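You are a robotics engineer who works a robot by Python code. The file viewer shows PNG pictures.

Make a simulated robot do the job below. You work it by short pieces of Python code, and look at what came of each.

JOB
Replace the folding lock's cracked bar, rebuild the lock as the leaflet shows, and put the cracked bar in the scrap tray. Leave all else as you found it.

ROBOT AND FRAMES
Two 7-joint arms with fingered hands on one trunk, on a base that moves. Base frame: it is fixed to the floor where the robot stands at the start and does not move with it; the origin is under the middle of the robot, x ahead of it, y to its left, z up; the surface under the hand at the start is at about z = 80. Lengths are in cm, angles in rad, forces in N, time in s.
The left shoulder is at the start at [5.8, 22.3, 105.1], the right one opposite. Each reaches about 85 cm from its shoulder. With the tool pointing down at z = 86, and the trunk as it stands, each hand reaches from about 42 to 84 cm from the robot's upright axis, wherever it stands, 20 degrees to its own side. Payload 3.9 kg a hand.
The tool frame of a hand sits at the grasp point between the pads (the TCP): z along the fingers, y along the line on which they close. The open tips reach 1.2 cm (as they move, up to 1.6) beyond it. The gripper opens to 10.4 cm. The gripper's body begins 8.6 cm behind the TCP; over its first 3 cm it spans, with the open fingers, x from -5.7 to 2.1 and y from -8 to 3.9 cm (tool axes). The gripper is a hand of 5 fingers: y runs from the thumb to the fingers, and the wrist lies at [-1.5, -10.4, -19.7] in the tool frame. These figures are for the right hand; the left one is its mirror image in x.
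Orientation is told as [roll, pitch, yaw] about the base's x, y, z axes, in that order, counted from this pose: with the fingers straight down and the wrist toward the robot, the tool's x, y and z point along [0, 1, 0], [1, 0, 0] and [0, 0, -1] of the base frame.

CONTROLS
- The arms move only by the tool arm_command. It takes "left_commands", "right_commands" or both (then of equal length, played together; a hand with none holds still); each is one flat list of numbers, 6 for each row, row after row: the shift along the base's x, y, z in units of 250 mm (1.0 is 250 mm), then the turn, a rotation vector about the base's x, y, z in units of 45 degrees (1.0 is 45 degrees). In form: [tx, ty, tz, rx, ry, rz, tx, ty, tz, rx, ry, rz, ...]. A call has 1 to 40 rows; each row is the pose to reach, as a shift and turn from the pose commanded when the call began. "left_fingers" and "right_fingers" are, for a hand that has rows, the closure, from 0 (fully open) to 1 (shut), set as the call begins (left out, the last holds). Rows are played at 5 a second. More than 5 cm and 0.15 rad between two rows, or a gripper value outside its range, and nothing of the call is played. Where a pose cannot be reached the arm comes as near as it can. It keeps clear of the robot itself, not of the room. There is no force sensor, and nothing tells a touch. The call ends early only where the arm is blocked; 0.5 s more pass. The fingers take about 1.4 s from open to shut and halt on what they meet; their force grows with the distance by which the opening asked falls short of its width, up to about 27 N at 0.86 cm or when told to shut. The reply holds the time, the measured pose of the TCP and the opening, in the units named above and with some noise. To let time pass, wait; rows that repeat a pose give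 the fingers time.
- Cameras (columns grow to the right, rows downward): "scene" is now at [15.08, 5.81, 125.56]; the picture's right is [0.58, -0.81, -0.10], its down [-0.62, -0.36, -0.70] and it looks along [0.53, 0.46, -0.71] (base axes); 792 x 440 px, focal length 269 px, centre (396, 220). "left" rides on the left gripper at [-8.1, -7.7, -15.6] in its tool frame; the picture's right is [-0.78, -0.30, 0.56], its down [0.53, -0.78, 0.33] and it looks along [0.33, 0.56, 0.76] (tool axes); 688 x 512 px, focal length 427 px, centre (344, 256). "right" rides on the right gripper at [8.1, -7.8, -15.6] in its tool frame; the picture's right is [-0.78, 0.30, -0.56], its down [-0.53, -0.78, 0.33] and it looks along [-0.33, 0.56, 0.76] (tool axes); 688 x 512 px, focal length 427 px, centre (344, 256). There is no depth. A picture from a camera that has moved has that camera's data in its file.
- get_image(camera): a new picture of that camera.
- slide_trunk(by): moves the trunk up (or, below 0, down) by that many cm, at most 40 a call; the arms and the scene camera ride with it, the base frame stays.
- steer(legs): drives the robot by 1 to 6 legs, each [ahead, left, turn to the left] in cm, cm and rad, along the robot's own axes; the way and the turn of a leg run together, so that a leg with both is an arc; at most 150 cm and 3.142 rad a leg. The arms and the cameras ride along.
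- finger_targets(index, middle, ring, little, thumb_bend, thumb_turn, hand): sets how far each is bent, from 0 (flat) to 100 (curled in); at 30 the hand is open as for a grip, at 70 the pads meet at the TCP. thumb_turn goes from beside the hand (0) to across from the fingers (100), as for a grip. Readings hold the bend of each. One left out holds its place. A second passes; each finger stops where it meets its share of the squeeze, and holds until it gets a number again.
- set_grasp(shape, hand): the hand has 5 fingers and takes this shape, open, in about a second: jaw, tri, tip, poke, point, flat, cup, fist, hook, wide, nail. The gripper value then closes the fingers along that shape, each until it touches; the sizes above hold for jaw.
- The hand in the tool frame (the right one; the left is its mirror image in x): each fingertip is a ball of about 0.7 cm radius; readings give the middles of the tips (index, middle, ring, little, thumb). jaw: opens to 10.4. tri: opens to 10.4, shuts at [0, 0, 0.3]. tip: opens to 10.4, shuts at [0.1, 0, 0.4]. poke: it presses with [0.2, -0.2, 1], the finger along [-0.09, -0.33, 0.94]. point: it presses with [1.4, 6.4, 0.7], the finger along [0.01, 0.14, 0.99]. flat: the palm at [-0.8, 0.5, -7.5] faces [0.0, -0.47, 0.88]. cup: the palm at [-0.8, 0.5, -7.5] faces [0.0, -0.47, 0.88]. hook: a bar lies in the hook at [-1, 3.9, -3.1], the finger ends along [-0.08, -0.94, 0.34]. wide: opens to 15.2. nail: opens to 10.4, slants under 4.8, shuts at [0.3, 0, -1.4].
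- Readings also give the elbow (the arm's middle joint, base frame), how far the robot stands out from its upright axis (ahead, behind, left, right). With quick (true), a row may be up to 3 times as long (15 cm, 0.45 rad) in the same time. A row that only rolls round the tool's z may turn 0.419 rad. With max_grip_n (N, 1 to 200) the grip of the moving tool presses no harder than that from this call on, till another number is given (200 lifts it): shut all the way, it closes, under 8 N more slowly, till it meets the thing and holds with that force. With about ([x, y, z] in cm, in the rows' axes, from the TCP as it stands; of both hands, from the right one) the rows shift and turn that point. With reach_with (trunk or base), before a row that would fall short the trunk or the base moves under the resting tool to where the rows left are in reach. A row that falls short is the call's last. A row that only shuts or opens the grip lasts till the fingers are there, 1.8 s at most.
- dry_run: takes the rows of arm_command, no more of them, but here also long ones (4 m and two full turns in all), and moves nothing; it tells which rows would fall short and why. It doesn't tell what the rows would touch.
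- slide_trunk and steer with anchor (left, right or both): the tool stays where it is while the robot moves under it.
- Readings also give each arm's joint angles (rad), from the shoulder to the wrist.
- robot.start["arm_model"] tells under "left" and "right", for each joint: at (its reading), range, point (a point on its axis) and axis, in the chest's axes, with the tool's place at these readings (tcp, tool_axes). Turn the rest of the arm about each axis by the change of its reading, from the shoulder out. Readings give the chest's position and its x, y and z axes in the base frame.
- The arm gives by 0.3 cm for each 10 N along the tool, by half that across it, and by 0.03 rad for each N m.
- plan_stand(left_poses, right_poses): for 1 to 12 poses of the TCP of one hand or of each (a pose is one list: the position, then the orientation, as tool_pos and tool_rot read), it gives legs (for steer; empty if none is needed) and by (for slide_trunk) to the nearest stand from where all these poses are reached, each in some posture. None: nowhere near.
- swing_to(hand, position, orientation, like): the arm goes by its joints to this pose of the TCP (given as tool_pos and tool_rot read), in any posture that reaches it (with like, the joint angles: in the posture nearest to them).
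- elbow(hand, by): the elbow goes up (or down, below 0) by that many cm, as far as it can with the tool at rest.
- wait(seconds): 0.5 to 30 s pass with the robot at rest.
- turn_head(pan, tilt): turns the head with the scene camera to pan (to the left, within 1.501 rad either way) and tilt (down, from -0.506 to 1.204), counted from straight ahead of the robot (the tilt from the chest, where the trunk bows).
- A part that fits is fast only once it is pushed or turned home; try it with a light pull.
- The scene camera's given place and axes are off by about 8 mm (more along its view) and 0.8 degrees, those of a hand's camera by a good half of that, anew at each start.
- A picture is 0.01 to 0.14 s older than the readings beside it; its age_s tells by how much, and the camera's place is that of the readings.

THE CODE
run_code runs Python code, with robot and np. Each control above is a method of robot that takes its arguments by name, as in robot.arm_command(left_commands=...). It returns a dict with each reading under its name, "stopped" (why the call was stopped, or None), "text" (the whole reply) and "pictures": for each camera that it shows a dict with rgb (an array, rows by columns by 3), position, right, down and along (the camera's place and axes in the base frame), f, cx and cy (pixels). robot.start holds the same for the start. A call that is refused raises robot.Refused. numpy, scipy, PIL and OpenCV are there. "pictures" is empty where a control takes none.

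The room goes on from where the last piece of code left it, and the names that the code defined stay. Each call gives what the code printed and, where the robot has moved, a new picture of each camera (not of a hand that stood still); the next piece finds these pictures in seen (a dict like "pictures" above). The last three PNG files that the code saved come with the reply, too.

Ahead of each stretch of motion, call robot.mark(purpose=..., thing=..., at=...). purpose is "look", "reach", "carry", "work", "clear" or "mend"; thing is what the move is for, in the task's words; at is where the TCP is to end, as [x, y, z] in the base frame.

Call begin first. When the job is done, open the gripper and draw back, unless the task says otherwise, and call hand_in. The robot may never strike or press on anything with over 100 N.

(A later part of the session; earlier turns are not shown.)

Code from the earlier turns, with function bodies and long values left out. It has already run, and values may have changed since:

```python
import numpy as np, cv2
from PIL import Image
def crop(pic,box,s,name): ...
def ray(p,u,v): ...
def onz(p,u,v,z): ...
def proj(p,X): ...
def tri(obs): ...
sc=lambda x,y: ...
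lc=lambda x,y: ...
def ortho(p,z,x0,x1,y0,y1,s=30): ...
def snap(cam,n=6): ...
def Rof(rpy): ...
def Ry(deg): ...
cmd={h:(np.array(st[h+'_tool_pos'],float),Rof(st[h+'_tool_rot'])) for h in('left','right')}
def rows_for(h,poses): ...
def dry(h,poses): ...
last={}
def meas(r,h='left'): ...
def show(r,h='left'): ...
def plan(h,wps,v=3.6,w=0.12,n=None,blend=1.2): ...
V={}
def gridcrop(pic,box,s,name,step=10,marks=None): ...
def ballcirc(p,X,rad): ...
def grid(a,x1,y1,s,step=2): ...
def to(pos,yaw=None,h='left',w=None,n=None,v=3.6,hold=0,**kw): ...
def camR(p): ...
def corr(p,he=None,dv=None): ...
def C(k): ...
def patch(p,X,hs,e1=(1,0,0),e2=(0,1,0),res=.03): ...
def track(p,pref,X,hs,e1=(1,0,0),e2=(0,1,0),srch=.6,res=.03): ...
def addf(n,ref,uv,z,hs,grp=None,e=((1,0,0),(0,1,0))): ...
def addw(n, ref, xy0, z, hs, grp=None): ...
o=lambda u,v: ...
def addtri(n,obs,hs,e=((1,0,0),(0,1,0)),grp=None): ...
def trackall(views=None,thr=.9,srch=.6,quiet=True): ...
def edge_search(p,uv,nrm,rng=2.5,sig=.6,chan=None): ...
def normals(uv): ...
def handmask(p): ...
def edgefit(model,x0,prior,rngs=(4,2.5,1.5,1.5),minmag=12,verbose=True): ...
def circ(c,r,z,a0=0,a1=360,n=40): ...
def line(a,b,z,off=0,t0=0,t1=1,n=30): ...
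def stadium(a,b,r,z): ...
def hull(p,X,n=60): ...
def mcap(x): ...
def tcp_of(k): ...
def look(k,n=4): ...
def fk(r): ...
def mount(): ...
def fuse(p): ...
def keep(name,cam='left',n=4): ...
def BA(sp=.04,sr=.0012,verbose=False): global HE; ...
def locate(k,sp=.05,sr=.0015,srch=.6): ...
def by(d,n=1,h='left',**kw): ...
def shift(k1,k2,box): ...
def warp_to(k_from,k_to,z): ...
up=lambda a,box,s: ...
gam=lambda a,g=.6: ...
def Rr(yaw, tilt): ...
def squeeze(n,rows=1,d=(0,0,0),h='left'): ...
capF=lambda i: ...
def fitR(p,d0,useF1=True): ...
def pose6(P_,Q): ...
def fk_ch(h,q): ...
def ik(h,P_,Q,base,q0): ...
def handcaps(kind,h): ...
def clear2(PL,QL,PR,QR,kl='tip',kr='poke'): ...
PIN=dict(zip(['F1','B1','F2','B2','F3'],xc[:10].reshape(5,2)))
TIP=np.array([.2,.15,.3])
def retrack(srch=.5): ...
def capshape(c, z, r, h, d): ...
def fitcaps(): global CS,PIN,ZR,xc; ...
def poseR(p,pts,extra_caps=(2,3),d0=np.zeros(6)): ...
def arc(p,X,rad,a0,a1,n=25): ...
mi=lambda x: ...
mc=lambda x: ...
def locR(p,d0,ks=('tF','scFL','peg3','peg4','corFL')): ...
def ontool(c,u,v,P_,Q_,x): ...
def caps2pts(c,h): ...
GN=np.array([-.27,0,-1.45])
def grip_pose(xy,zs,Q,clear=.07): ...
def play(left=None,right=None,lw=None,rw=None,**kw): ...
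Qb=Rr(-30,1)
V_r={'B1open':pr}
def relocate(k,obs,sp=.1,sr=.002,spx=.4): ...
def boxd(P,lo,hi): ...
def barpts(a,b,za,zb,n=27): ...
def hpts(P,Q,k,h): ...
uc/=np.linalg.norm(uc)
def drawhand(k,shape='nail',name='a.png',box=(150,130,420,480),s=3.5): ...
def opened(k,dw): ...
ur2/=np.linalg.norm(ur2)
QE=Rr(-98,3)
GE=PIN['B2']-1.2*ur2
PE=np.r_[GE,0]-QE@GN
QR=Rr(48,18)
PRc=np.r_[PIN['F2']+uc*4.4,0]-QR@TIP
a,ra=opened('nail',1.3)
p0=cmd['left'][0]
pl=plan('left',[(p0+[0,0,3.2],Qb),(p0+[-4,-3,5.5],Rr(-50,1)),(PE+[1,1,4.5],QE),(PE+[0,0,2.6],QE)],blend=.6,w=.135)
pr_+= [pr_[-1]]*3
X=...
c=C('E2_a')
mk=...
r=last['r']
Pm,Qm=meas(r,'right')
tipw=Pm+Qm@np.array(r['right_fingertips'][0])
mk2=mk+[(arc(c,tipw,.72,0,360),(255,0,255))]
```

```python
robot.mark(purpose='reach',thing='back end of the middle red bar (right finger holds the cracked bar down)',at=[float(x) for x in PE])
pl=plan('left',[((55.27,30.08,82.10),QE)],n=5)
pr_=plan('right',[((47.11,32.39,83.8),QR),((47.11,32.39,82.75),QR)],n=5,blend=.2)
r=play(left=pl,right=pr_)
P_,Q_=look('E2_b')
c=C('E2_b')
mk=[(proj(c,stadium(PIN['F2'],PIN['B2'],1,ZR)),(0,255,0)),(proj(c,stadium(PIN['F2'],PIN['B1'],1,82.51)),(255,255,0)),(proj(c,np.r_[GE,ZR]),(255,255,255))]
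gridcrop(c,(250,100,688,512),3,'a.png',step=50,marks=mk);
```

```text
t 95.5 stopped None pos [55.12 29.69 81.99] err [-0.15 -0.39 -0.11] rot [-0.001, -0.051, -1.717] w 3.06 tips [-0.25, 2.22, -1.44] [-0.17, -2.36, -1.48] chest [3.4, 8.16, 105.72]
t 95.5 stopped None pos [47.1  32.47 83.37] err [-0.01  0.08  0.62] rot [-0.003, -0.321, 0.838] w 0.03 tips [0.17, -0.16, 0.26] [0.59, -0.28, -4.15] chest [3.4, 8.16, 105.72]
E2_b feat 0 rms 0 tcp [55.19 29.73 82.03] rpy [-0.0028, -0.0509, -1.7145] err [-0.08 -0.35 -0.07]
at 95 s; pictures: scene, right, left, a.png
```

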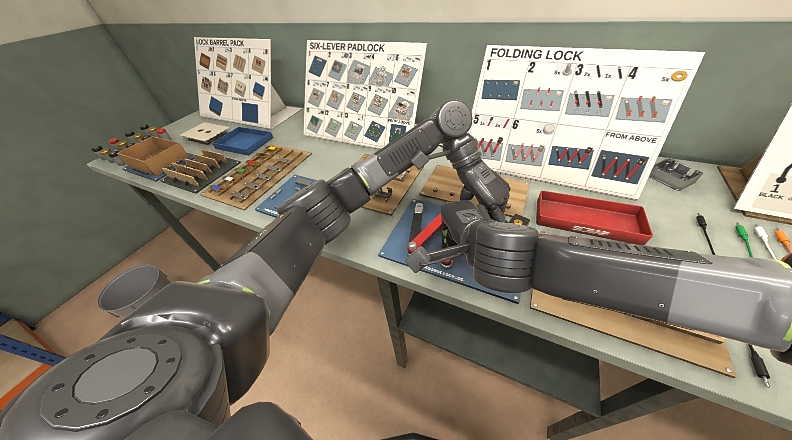

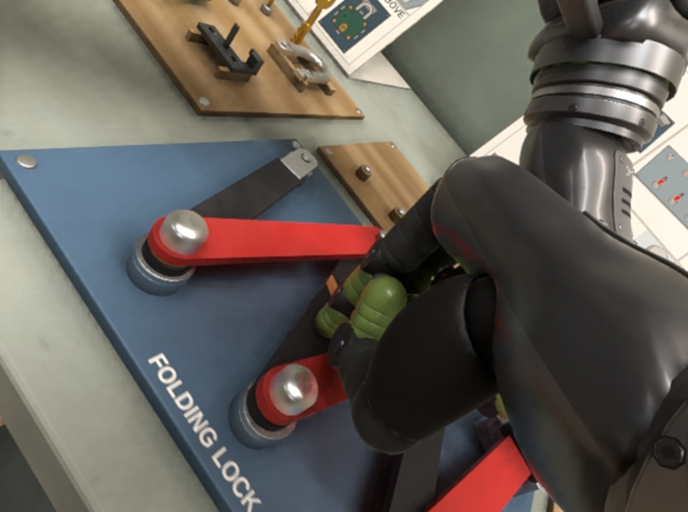

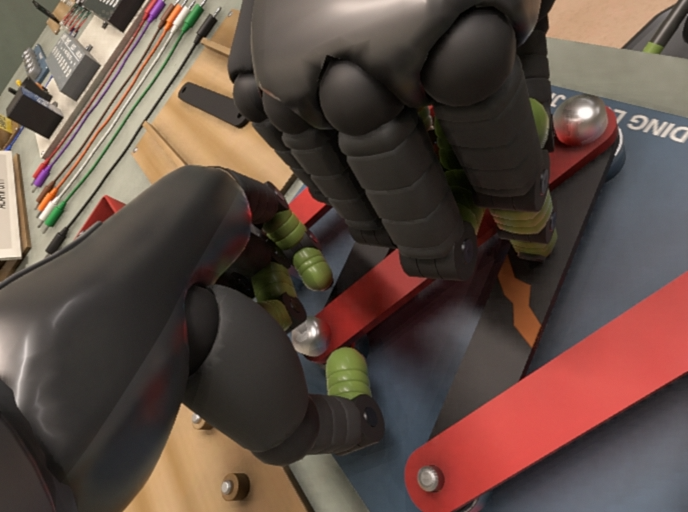

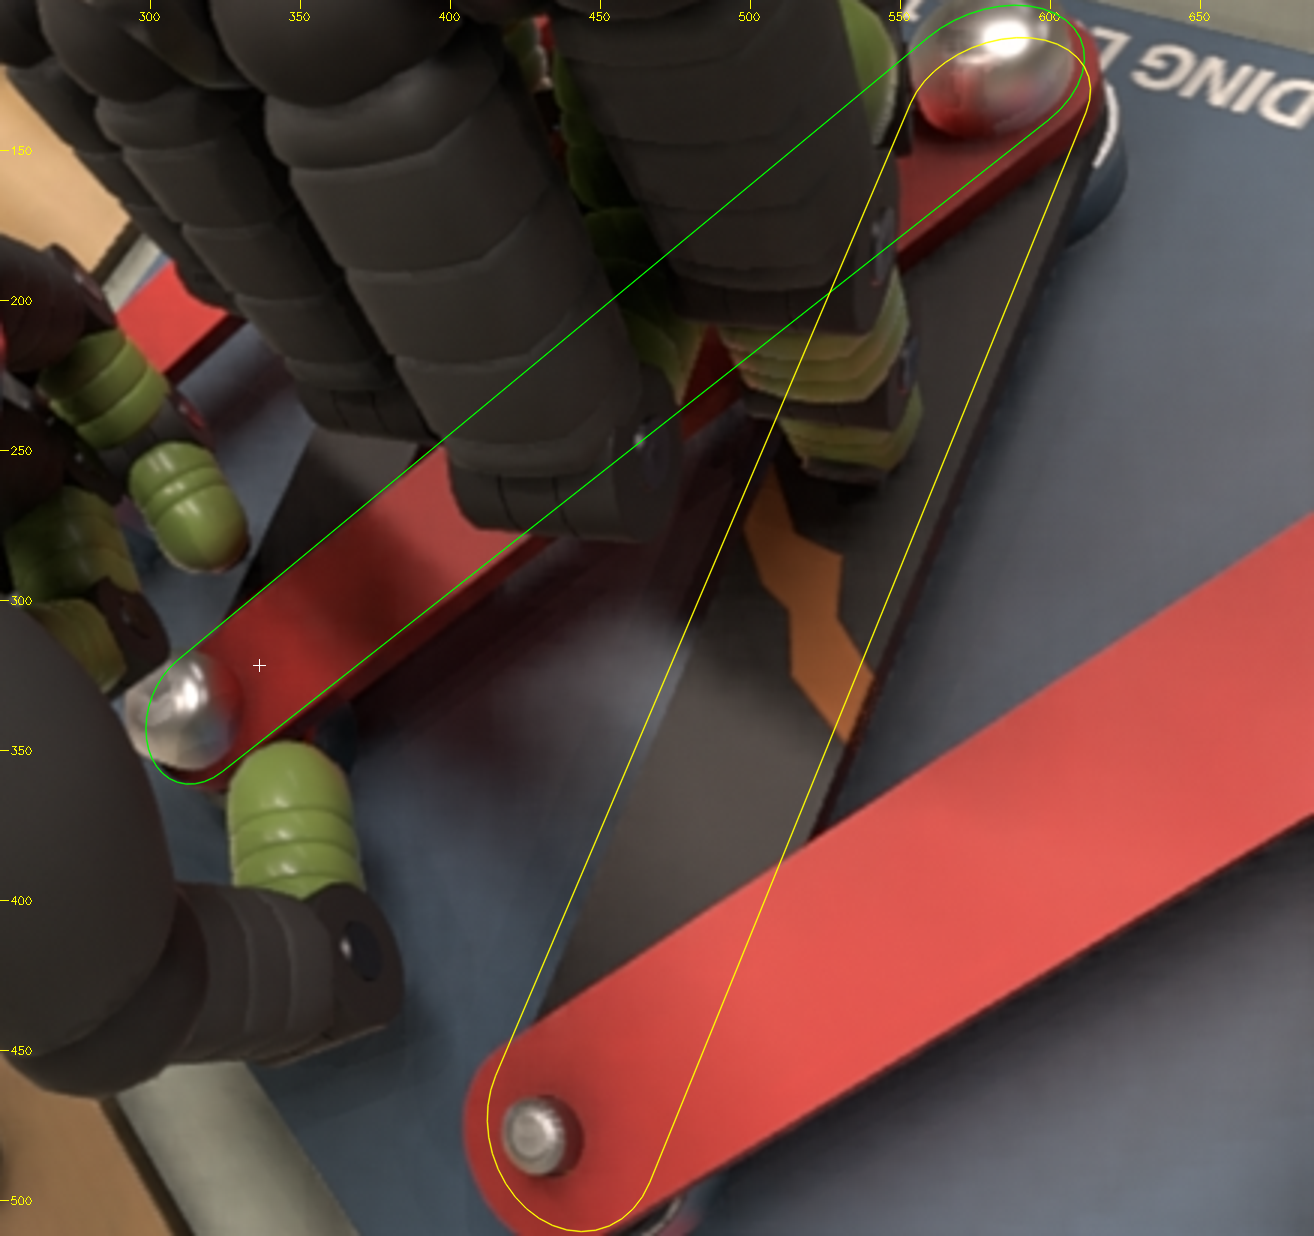

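```python
p=cmd['left'][0]+[.05,.15,-.22]
r=play(left=[(p,QE)]*5,lw=0,max_grip_n=14)
P_,Q_=look('E2_c')
crop(V['E2_c'],(250,220,430,420),5,'a.png')
```

```text
t 97.0 stopped None pos [55.28 29.88 81.98] err [-0.04 -0.35  0.1 ] rot [-0.003, -0.052, -1.713] w 1.28 tips [-0.41, 1.41, -1.27] [-0.33, -1.6, -1.54] chest [3.42, 8.17, 105.71]
E2_c feat 0 rms 0 tcp [55.33 29.95 81.97] rpy [-0.0036, -0.0514, -1.712] err [ 0.01 -0.28  0.09]
at 97 s; pictures: scene, left, a.png
```

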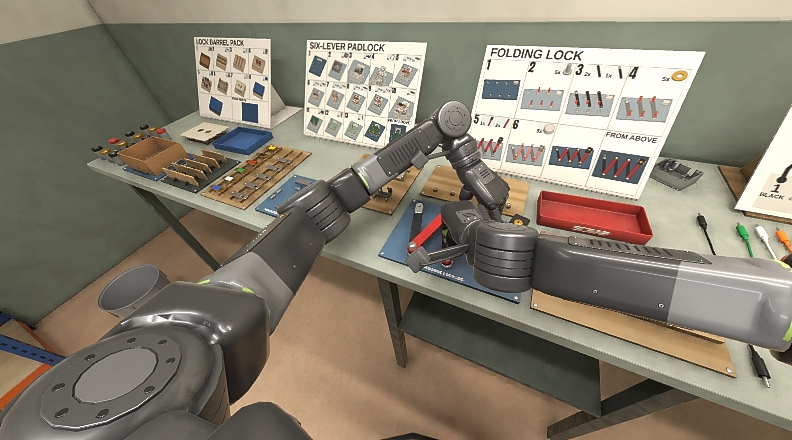

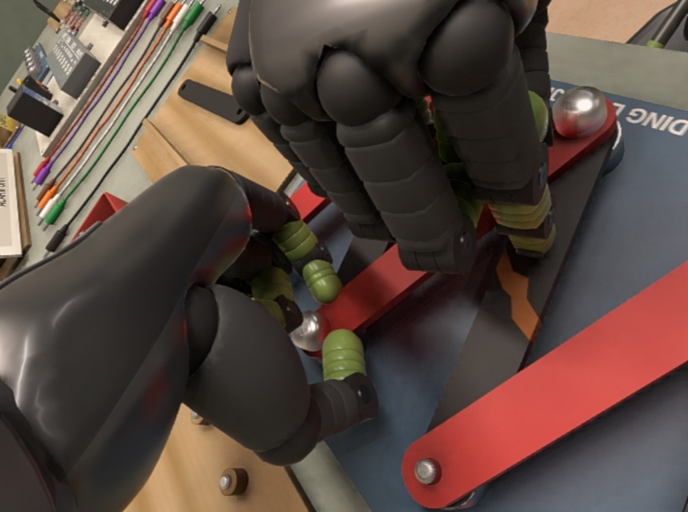

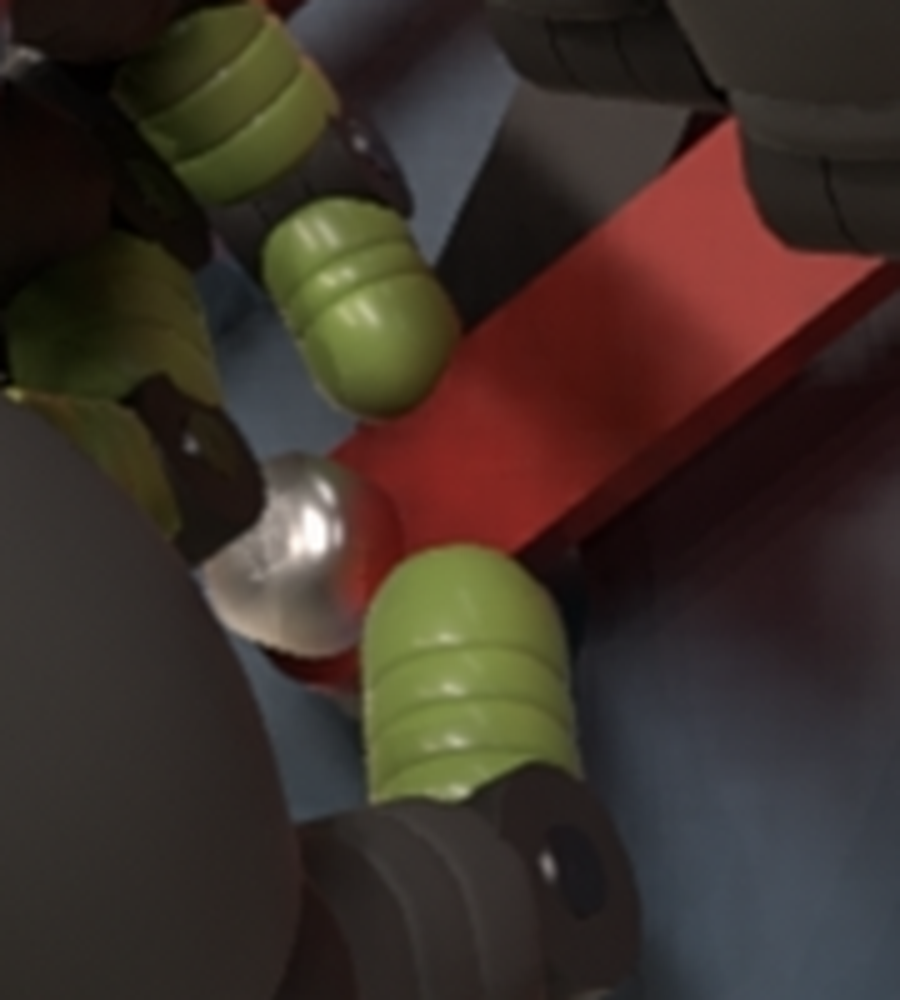

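```python
robot.mark(purpose='work',thing='middle red bar: lever the front cap loose',at=[55.1,29.9,84.0])
pE0=cmd['left'][0].copy()
def arcp(h,L=11.86): return pE0+np.r_[-ur2*(h*h/(2*L)+.5*h/L),h+.25]
r=play(left=[(arcp(h),QE) for h in(.15,.55,1.0)])
P_,Q_=look('E2_d');show(r,'right')
def two(ks,box,s,name='a.png'): Image.fromarray(np.concatenate([up(V[k]['rgb'],box,s) for k in ks],1)).save(name)
two(['E2_c','E2_d'],(250,220,430,420),4)
```

```text
t 98.1 stopped None pos [55.12 29.92 82.9 ] err [-0.12 -0.31 -0.23] rot [-0.003, -0.052, -1.713] w 1.11 tips [-0.27, 1.22, -1.25] [-0.23, -1.51, -1.4] chest [3.45, 8.18, 105.71]
E2_d feat 0 rms 0 tcp [55.14 29.88 82.97] rpy [-0.0027, -0.0527, -1.713] err [-0.09 -0.36 -0.16]
t 98.1 stopped None pos [47.09 32.51 83.35] err [-0.02  0.12  0.6 ] rot [-0.003, -0.321, 0.838] w 0.03 tips [0.26, 0.01, 0.32] [0.59, -0.28, -4.15] chest [3.45, 8.18, 105.71]
at 98 s; pictures: scene, left, a.png
```

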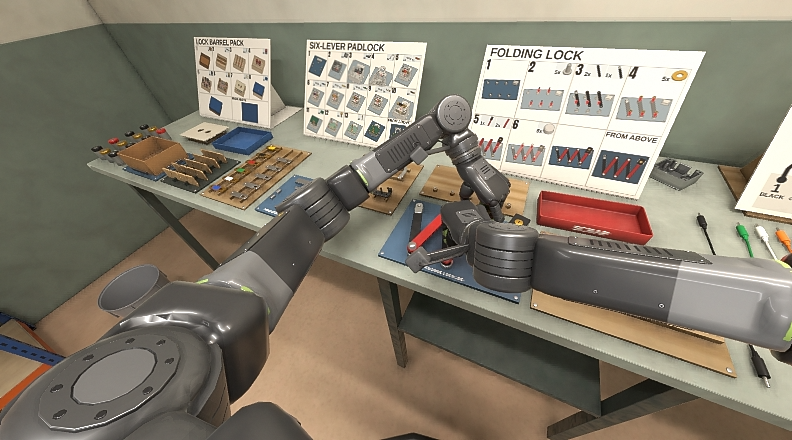

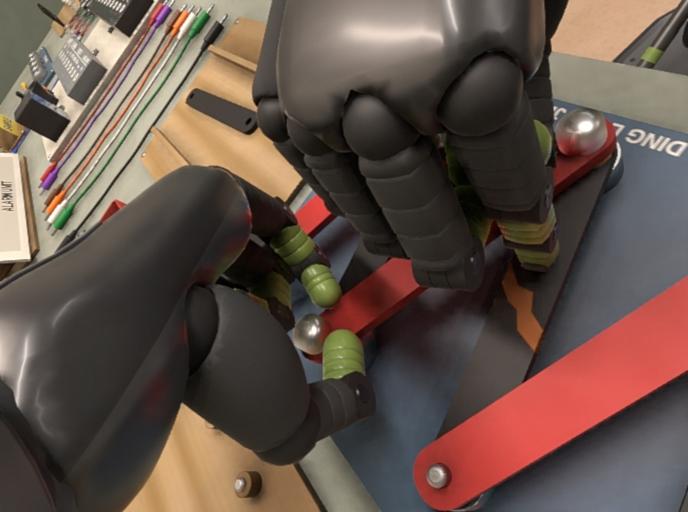

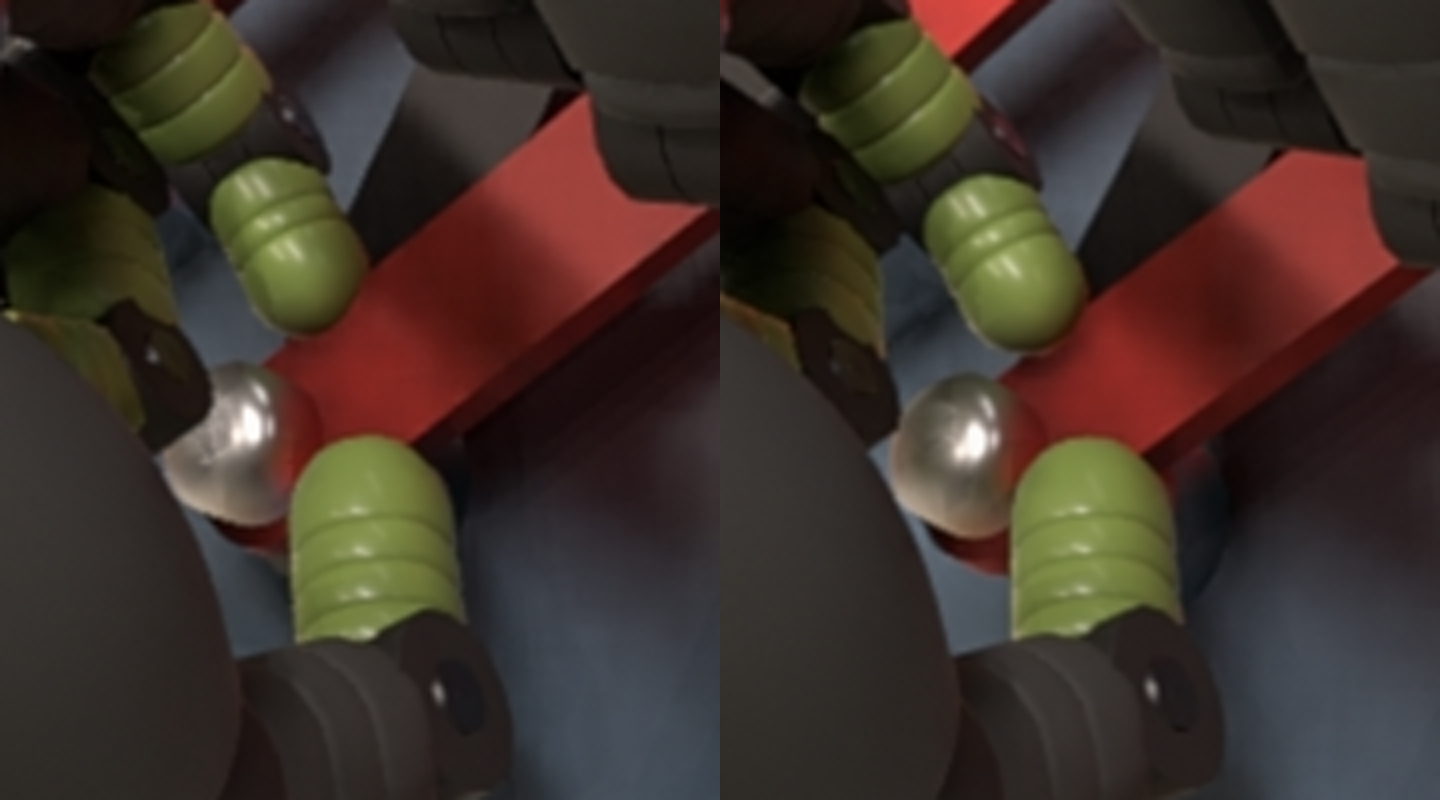

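```python
pr=snap('right',4);V_r['E2_d']=pr
Image.fromarray(pr['rgb']).resize((1376,1024),Image.LANCZOS).save('r1.png')
ps=snap('scene',4);crop(ps,(390,170,570,310),6,'s1.png')
```

```text
at 98 s; pictures: r1.png, s1.png
```

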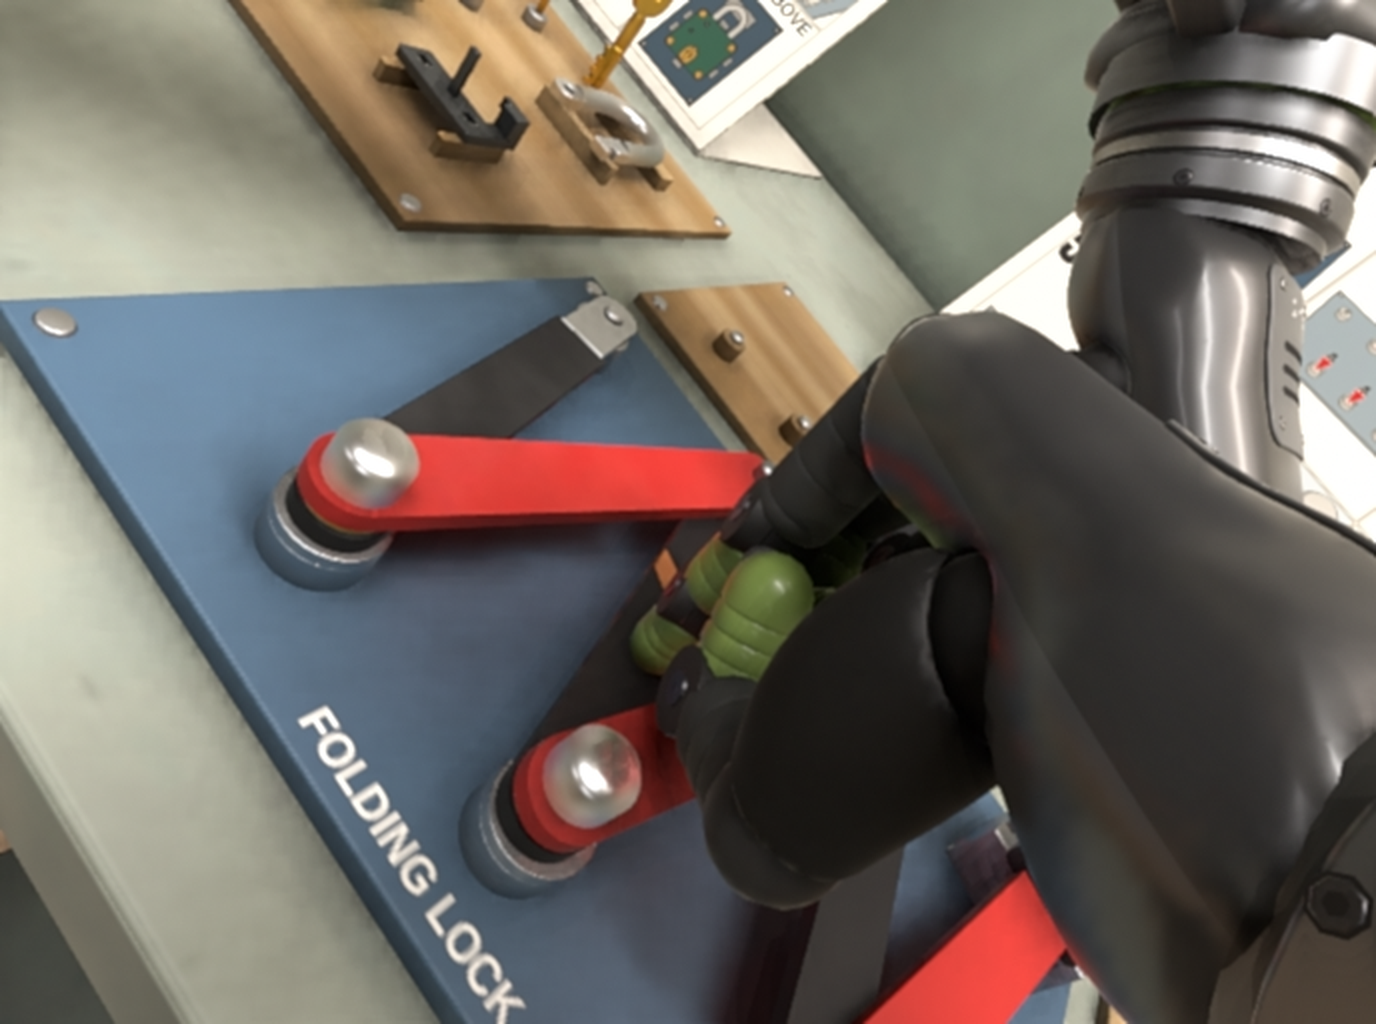

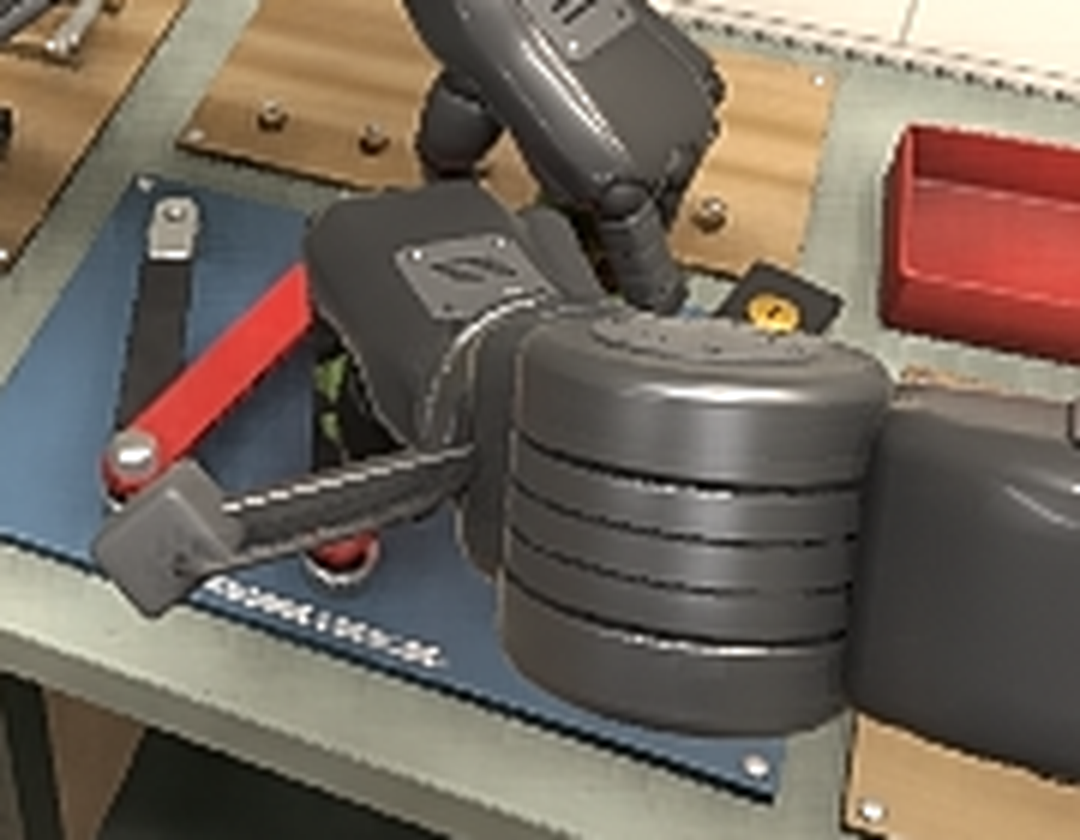

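```python
r=play(left=[(arcp(h),QE) for h in(1.35,1.7)])
P_,Q_=look('E2_e');show(r,'right')
V_r['E2_e']=snap('right',4)
two(['E2_d','E2_e'],(250,220,430,420),4)
Image.fromarray(np.concatenate([up(V_r[k]['rgb'],(210,340,560,512),3) for k in('E2_d','E2_e')],0)).save('b.png')
```

```text
t 99.1 stopped None pos [55.07 29.92 83.69] err [-0.06 -0.31 -0.14] rot [-0.002, -0.054, -1.712] w 0.91 tips [-0.27, 1.22, -1.25] [-0.19, -1.38, -1.38] chest [3.6, 8.28, 105.61]
E2_e feat 0 rms 0 tcp [55.12 29.94 83.66] rpy [-0.0023, -0.0541, -1.7121] err [-0.01 -0.3  -0.17]
t 99.1 stopped None pos [47.12 32.53 83.31] err [0.01 0.14 0.56] rot [-0.003, -0.321, 0.838] w 0.03 tips [0.27, -0.18, 0.17] [0.59, -0.28, -4.15] chest [3.6, 8.28, 105.61]
at 99 s; pictures: scene, left, a.png, b.png
```

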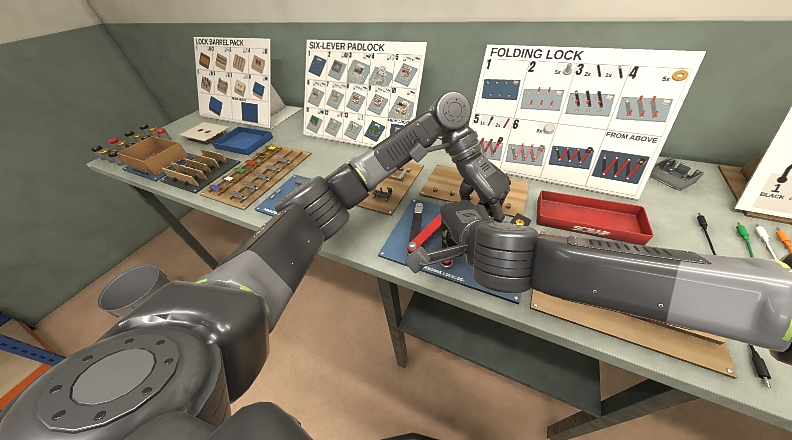

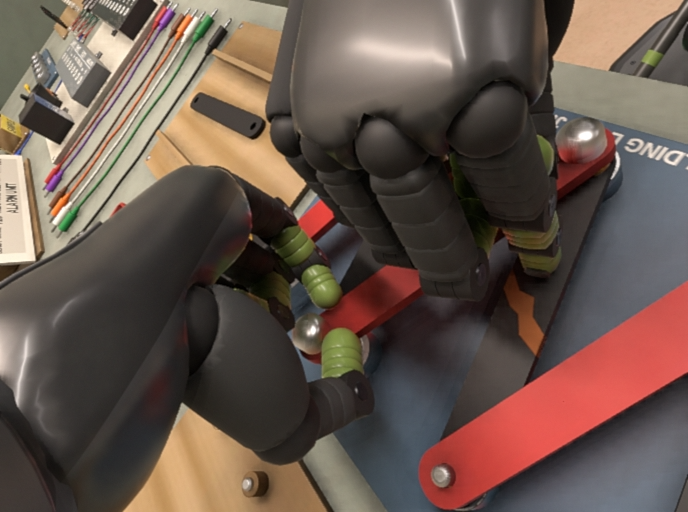

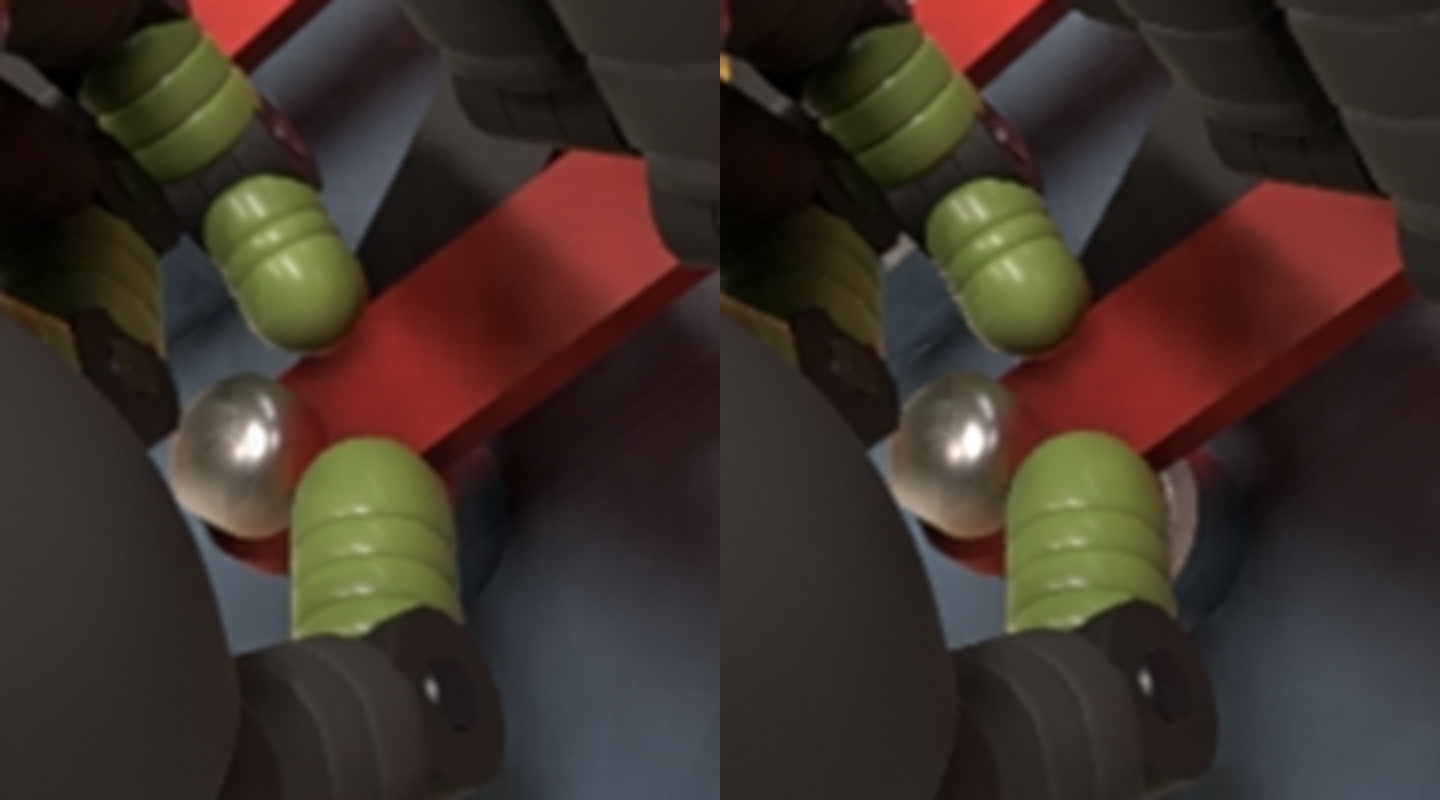

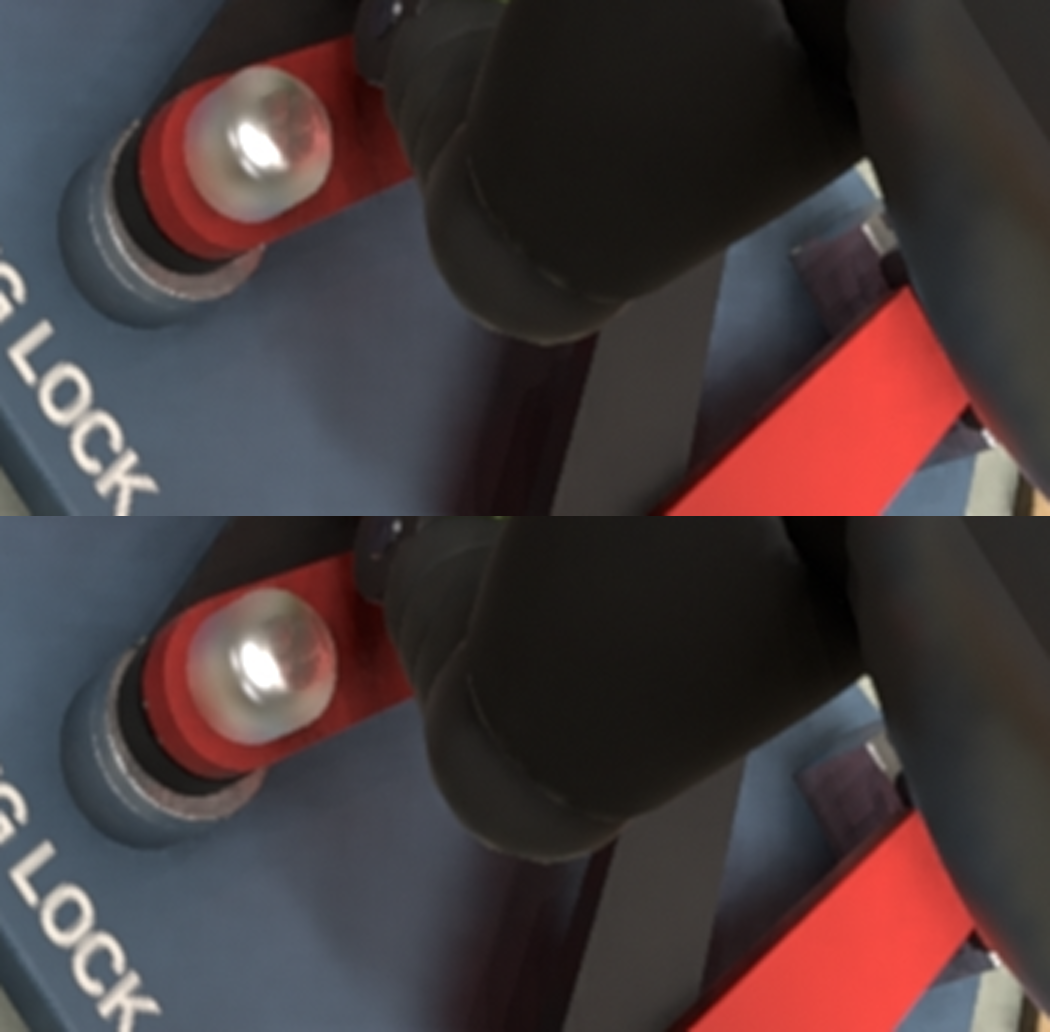

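```python
r=play(left=[(arcp(h),QE) for h in(2.0,2.25)])
P_,Q_=look('E2_f');show(r,'right')
V_r['E2_f']=snap('right',4)
two(['E2_e','E2_f'],(250,220,430,420),4)
Image.fromarray(np.concatenate([up(V_r[k]['rgb'],(210,340,560,512),3) for k in('E2_e','E2_f')],0)).save('b.png')
```

```text
t 100.0 stopped None pos [54.89 30.1  84.25] err [-0.12 -0.14 -0.13] rot [0.0, -0.054, -1.71] w 0.92 tips [-0.27, 1.22, -1.25] [-0.19, -1.46, -1.33] chest [3.57, 8.27, 105.61]
E2_f feat 0 rms 0 tcp [54.92 30.07 84.28] rpy [-0.0007, -0.0548, -1.7109] err [-0.09 -0.17 -0.1 ]
t 100.0 stopped None pos [47.04 32.39 83.36] err [-0.07  0.    0.61] rot [-0.001, -0.32, 0.838] w 0.03 tips [0.27, -0.18, 0.17] [0.59, -0.28, -4.15] chest [3.57, 8.27, 105.61]
at 100 s; pictures: scene, left, a.png, b.png
```

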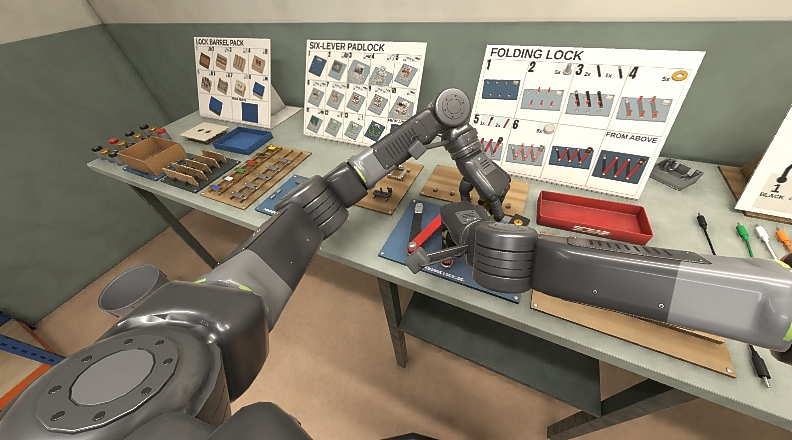

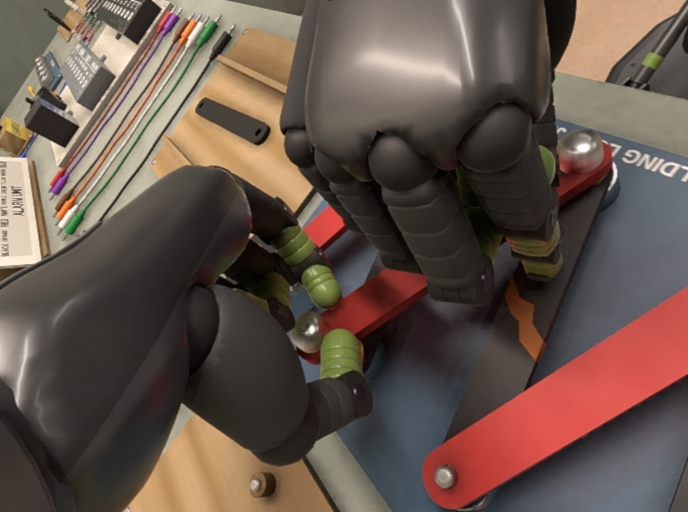

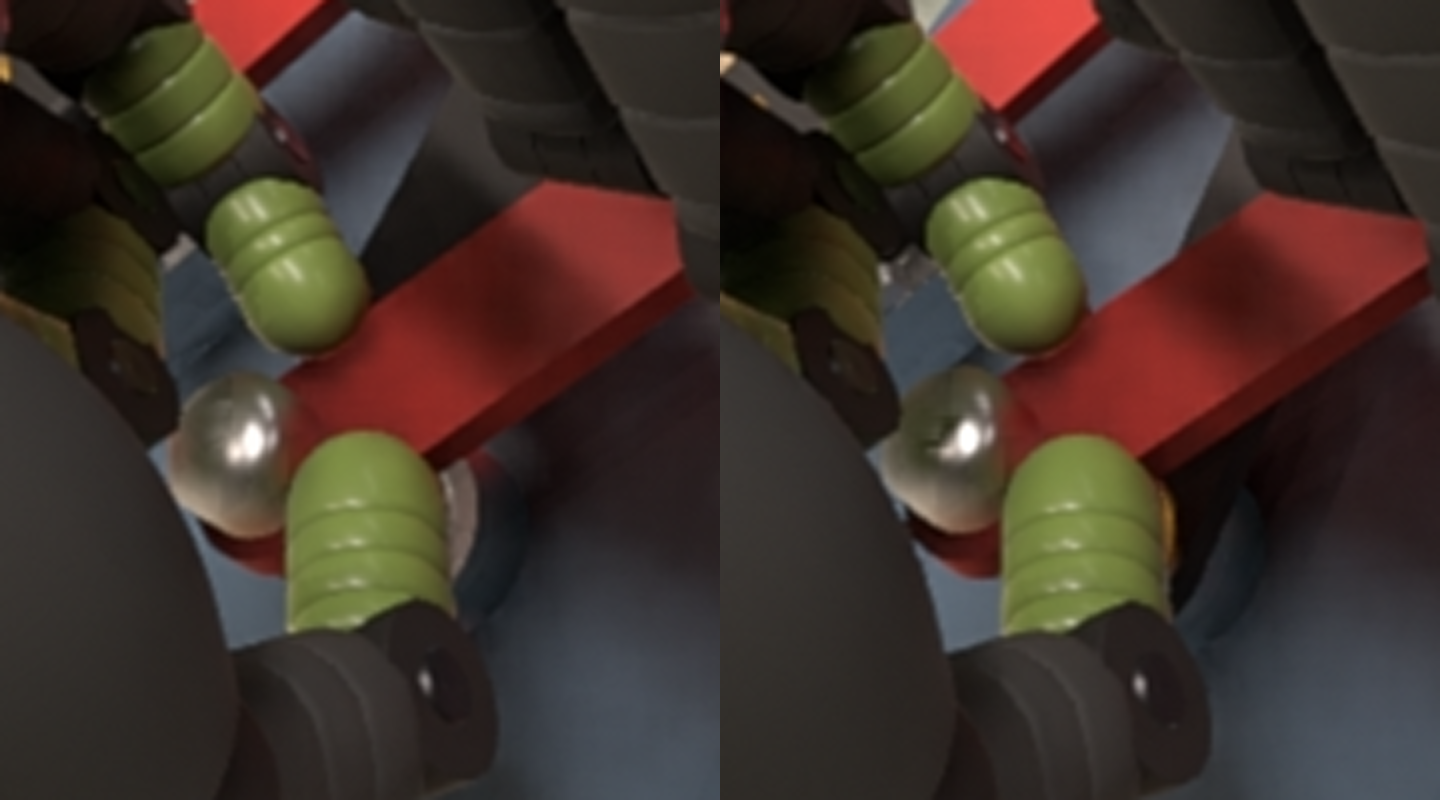

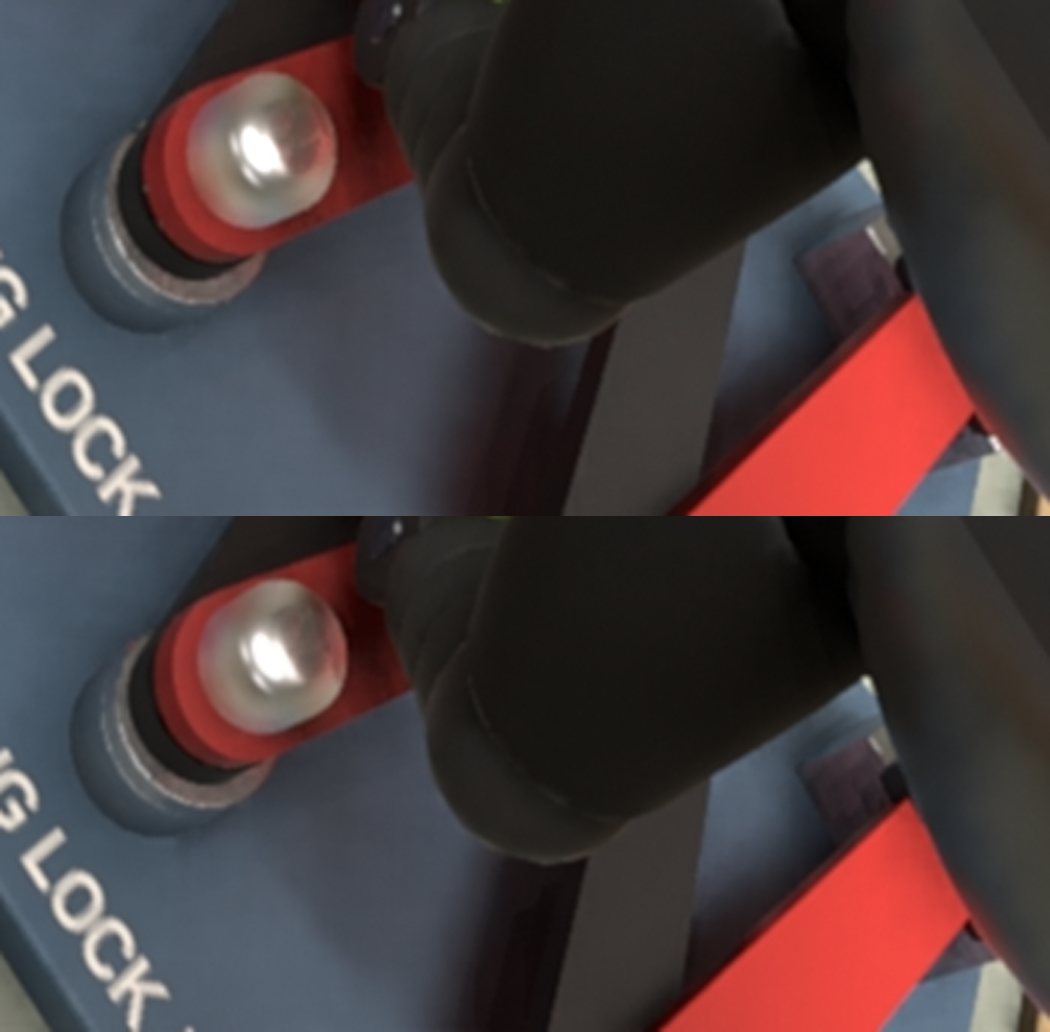

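```python
keep('E2_f',n=8);c=C('E2_f')
B2=PIN['B2']
mk=[(proj(c,stadium(PIN['F3'],B2,1,82.51)),(0,255,255)),(proj(c,circ(B2,.8,82.72)),(255,255,0)),(proj(c,circ(B2,.36,83.55)),(255,255,255)),(proj(c,circ(B2,1.3,80.78)),(0,255,0)),(proj(c,circ(B2,1.3,82.1)),(0,255,0)),(proj(c,stadium(PIN['F2'],PIN['B1'],1,82.51)),(0,255,255))]
cg=dict(c);cg['rgb']=gam(c['rgb'])
gridcrop(cg,(270,230,430,410),6,'a.png',marks=mk)
gridcrop(cg,(270,230,430,410),6,'b.png')
ps=snap('scene',6);crop(ps,(450,180,550,250),10,'s1.png')
```

```text
at 100 s; pictures: a.png, b.png, s1.png
```

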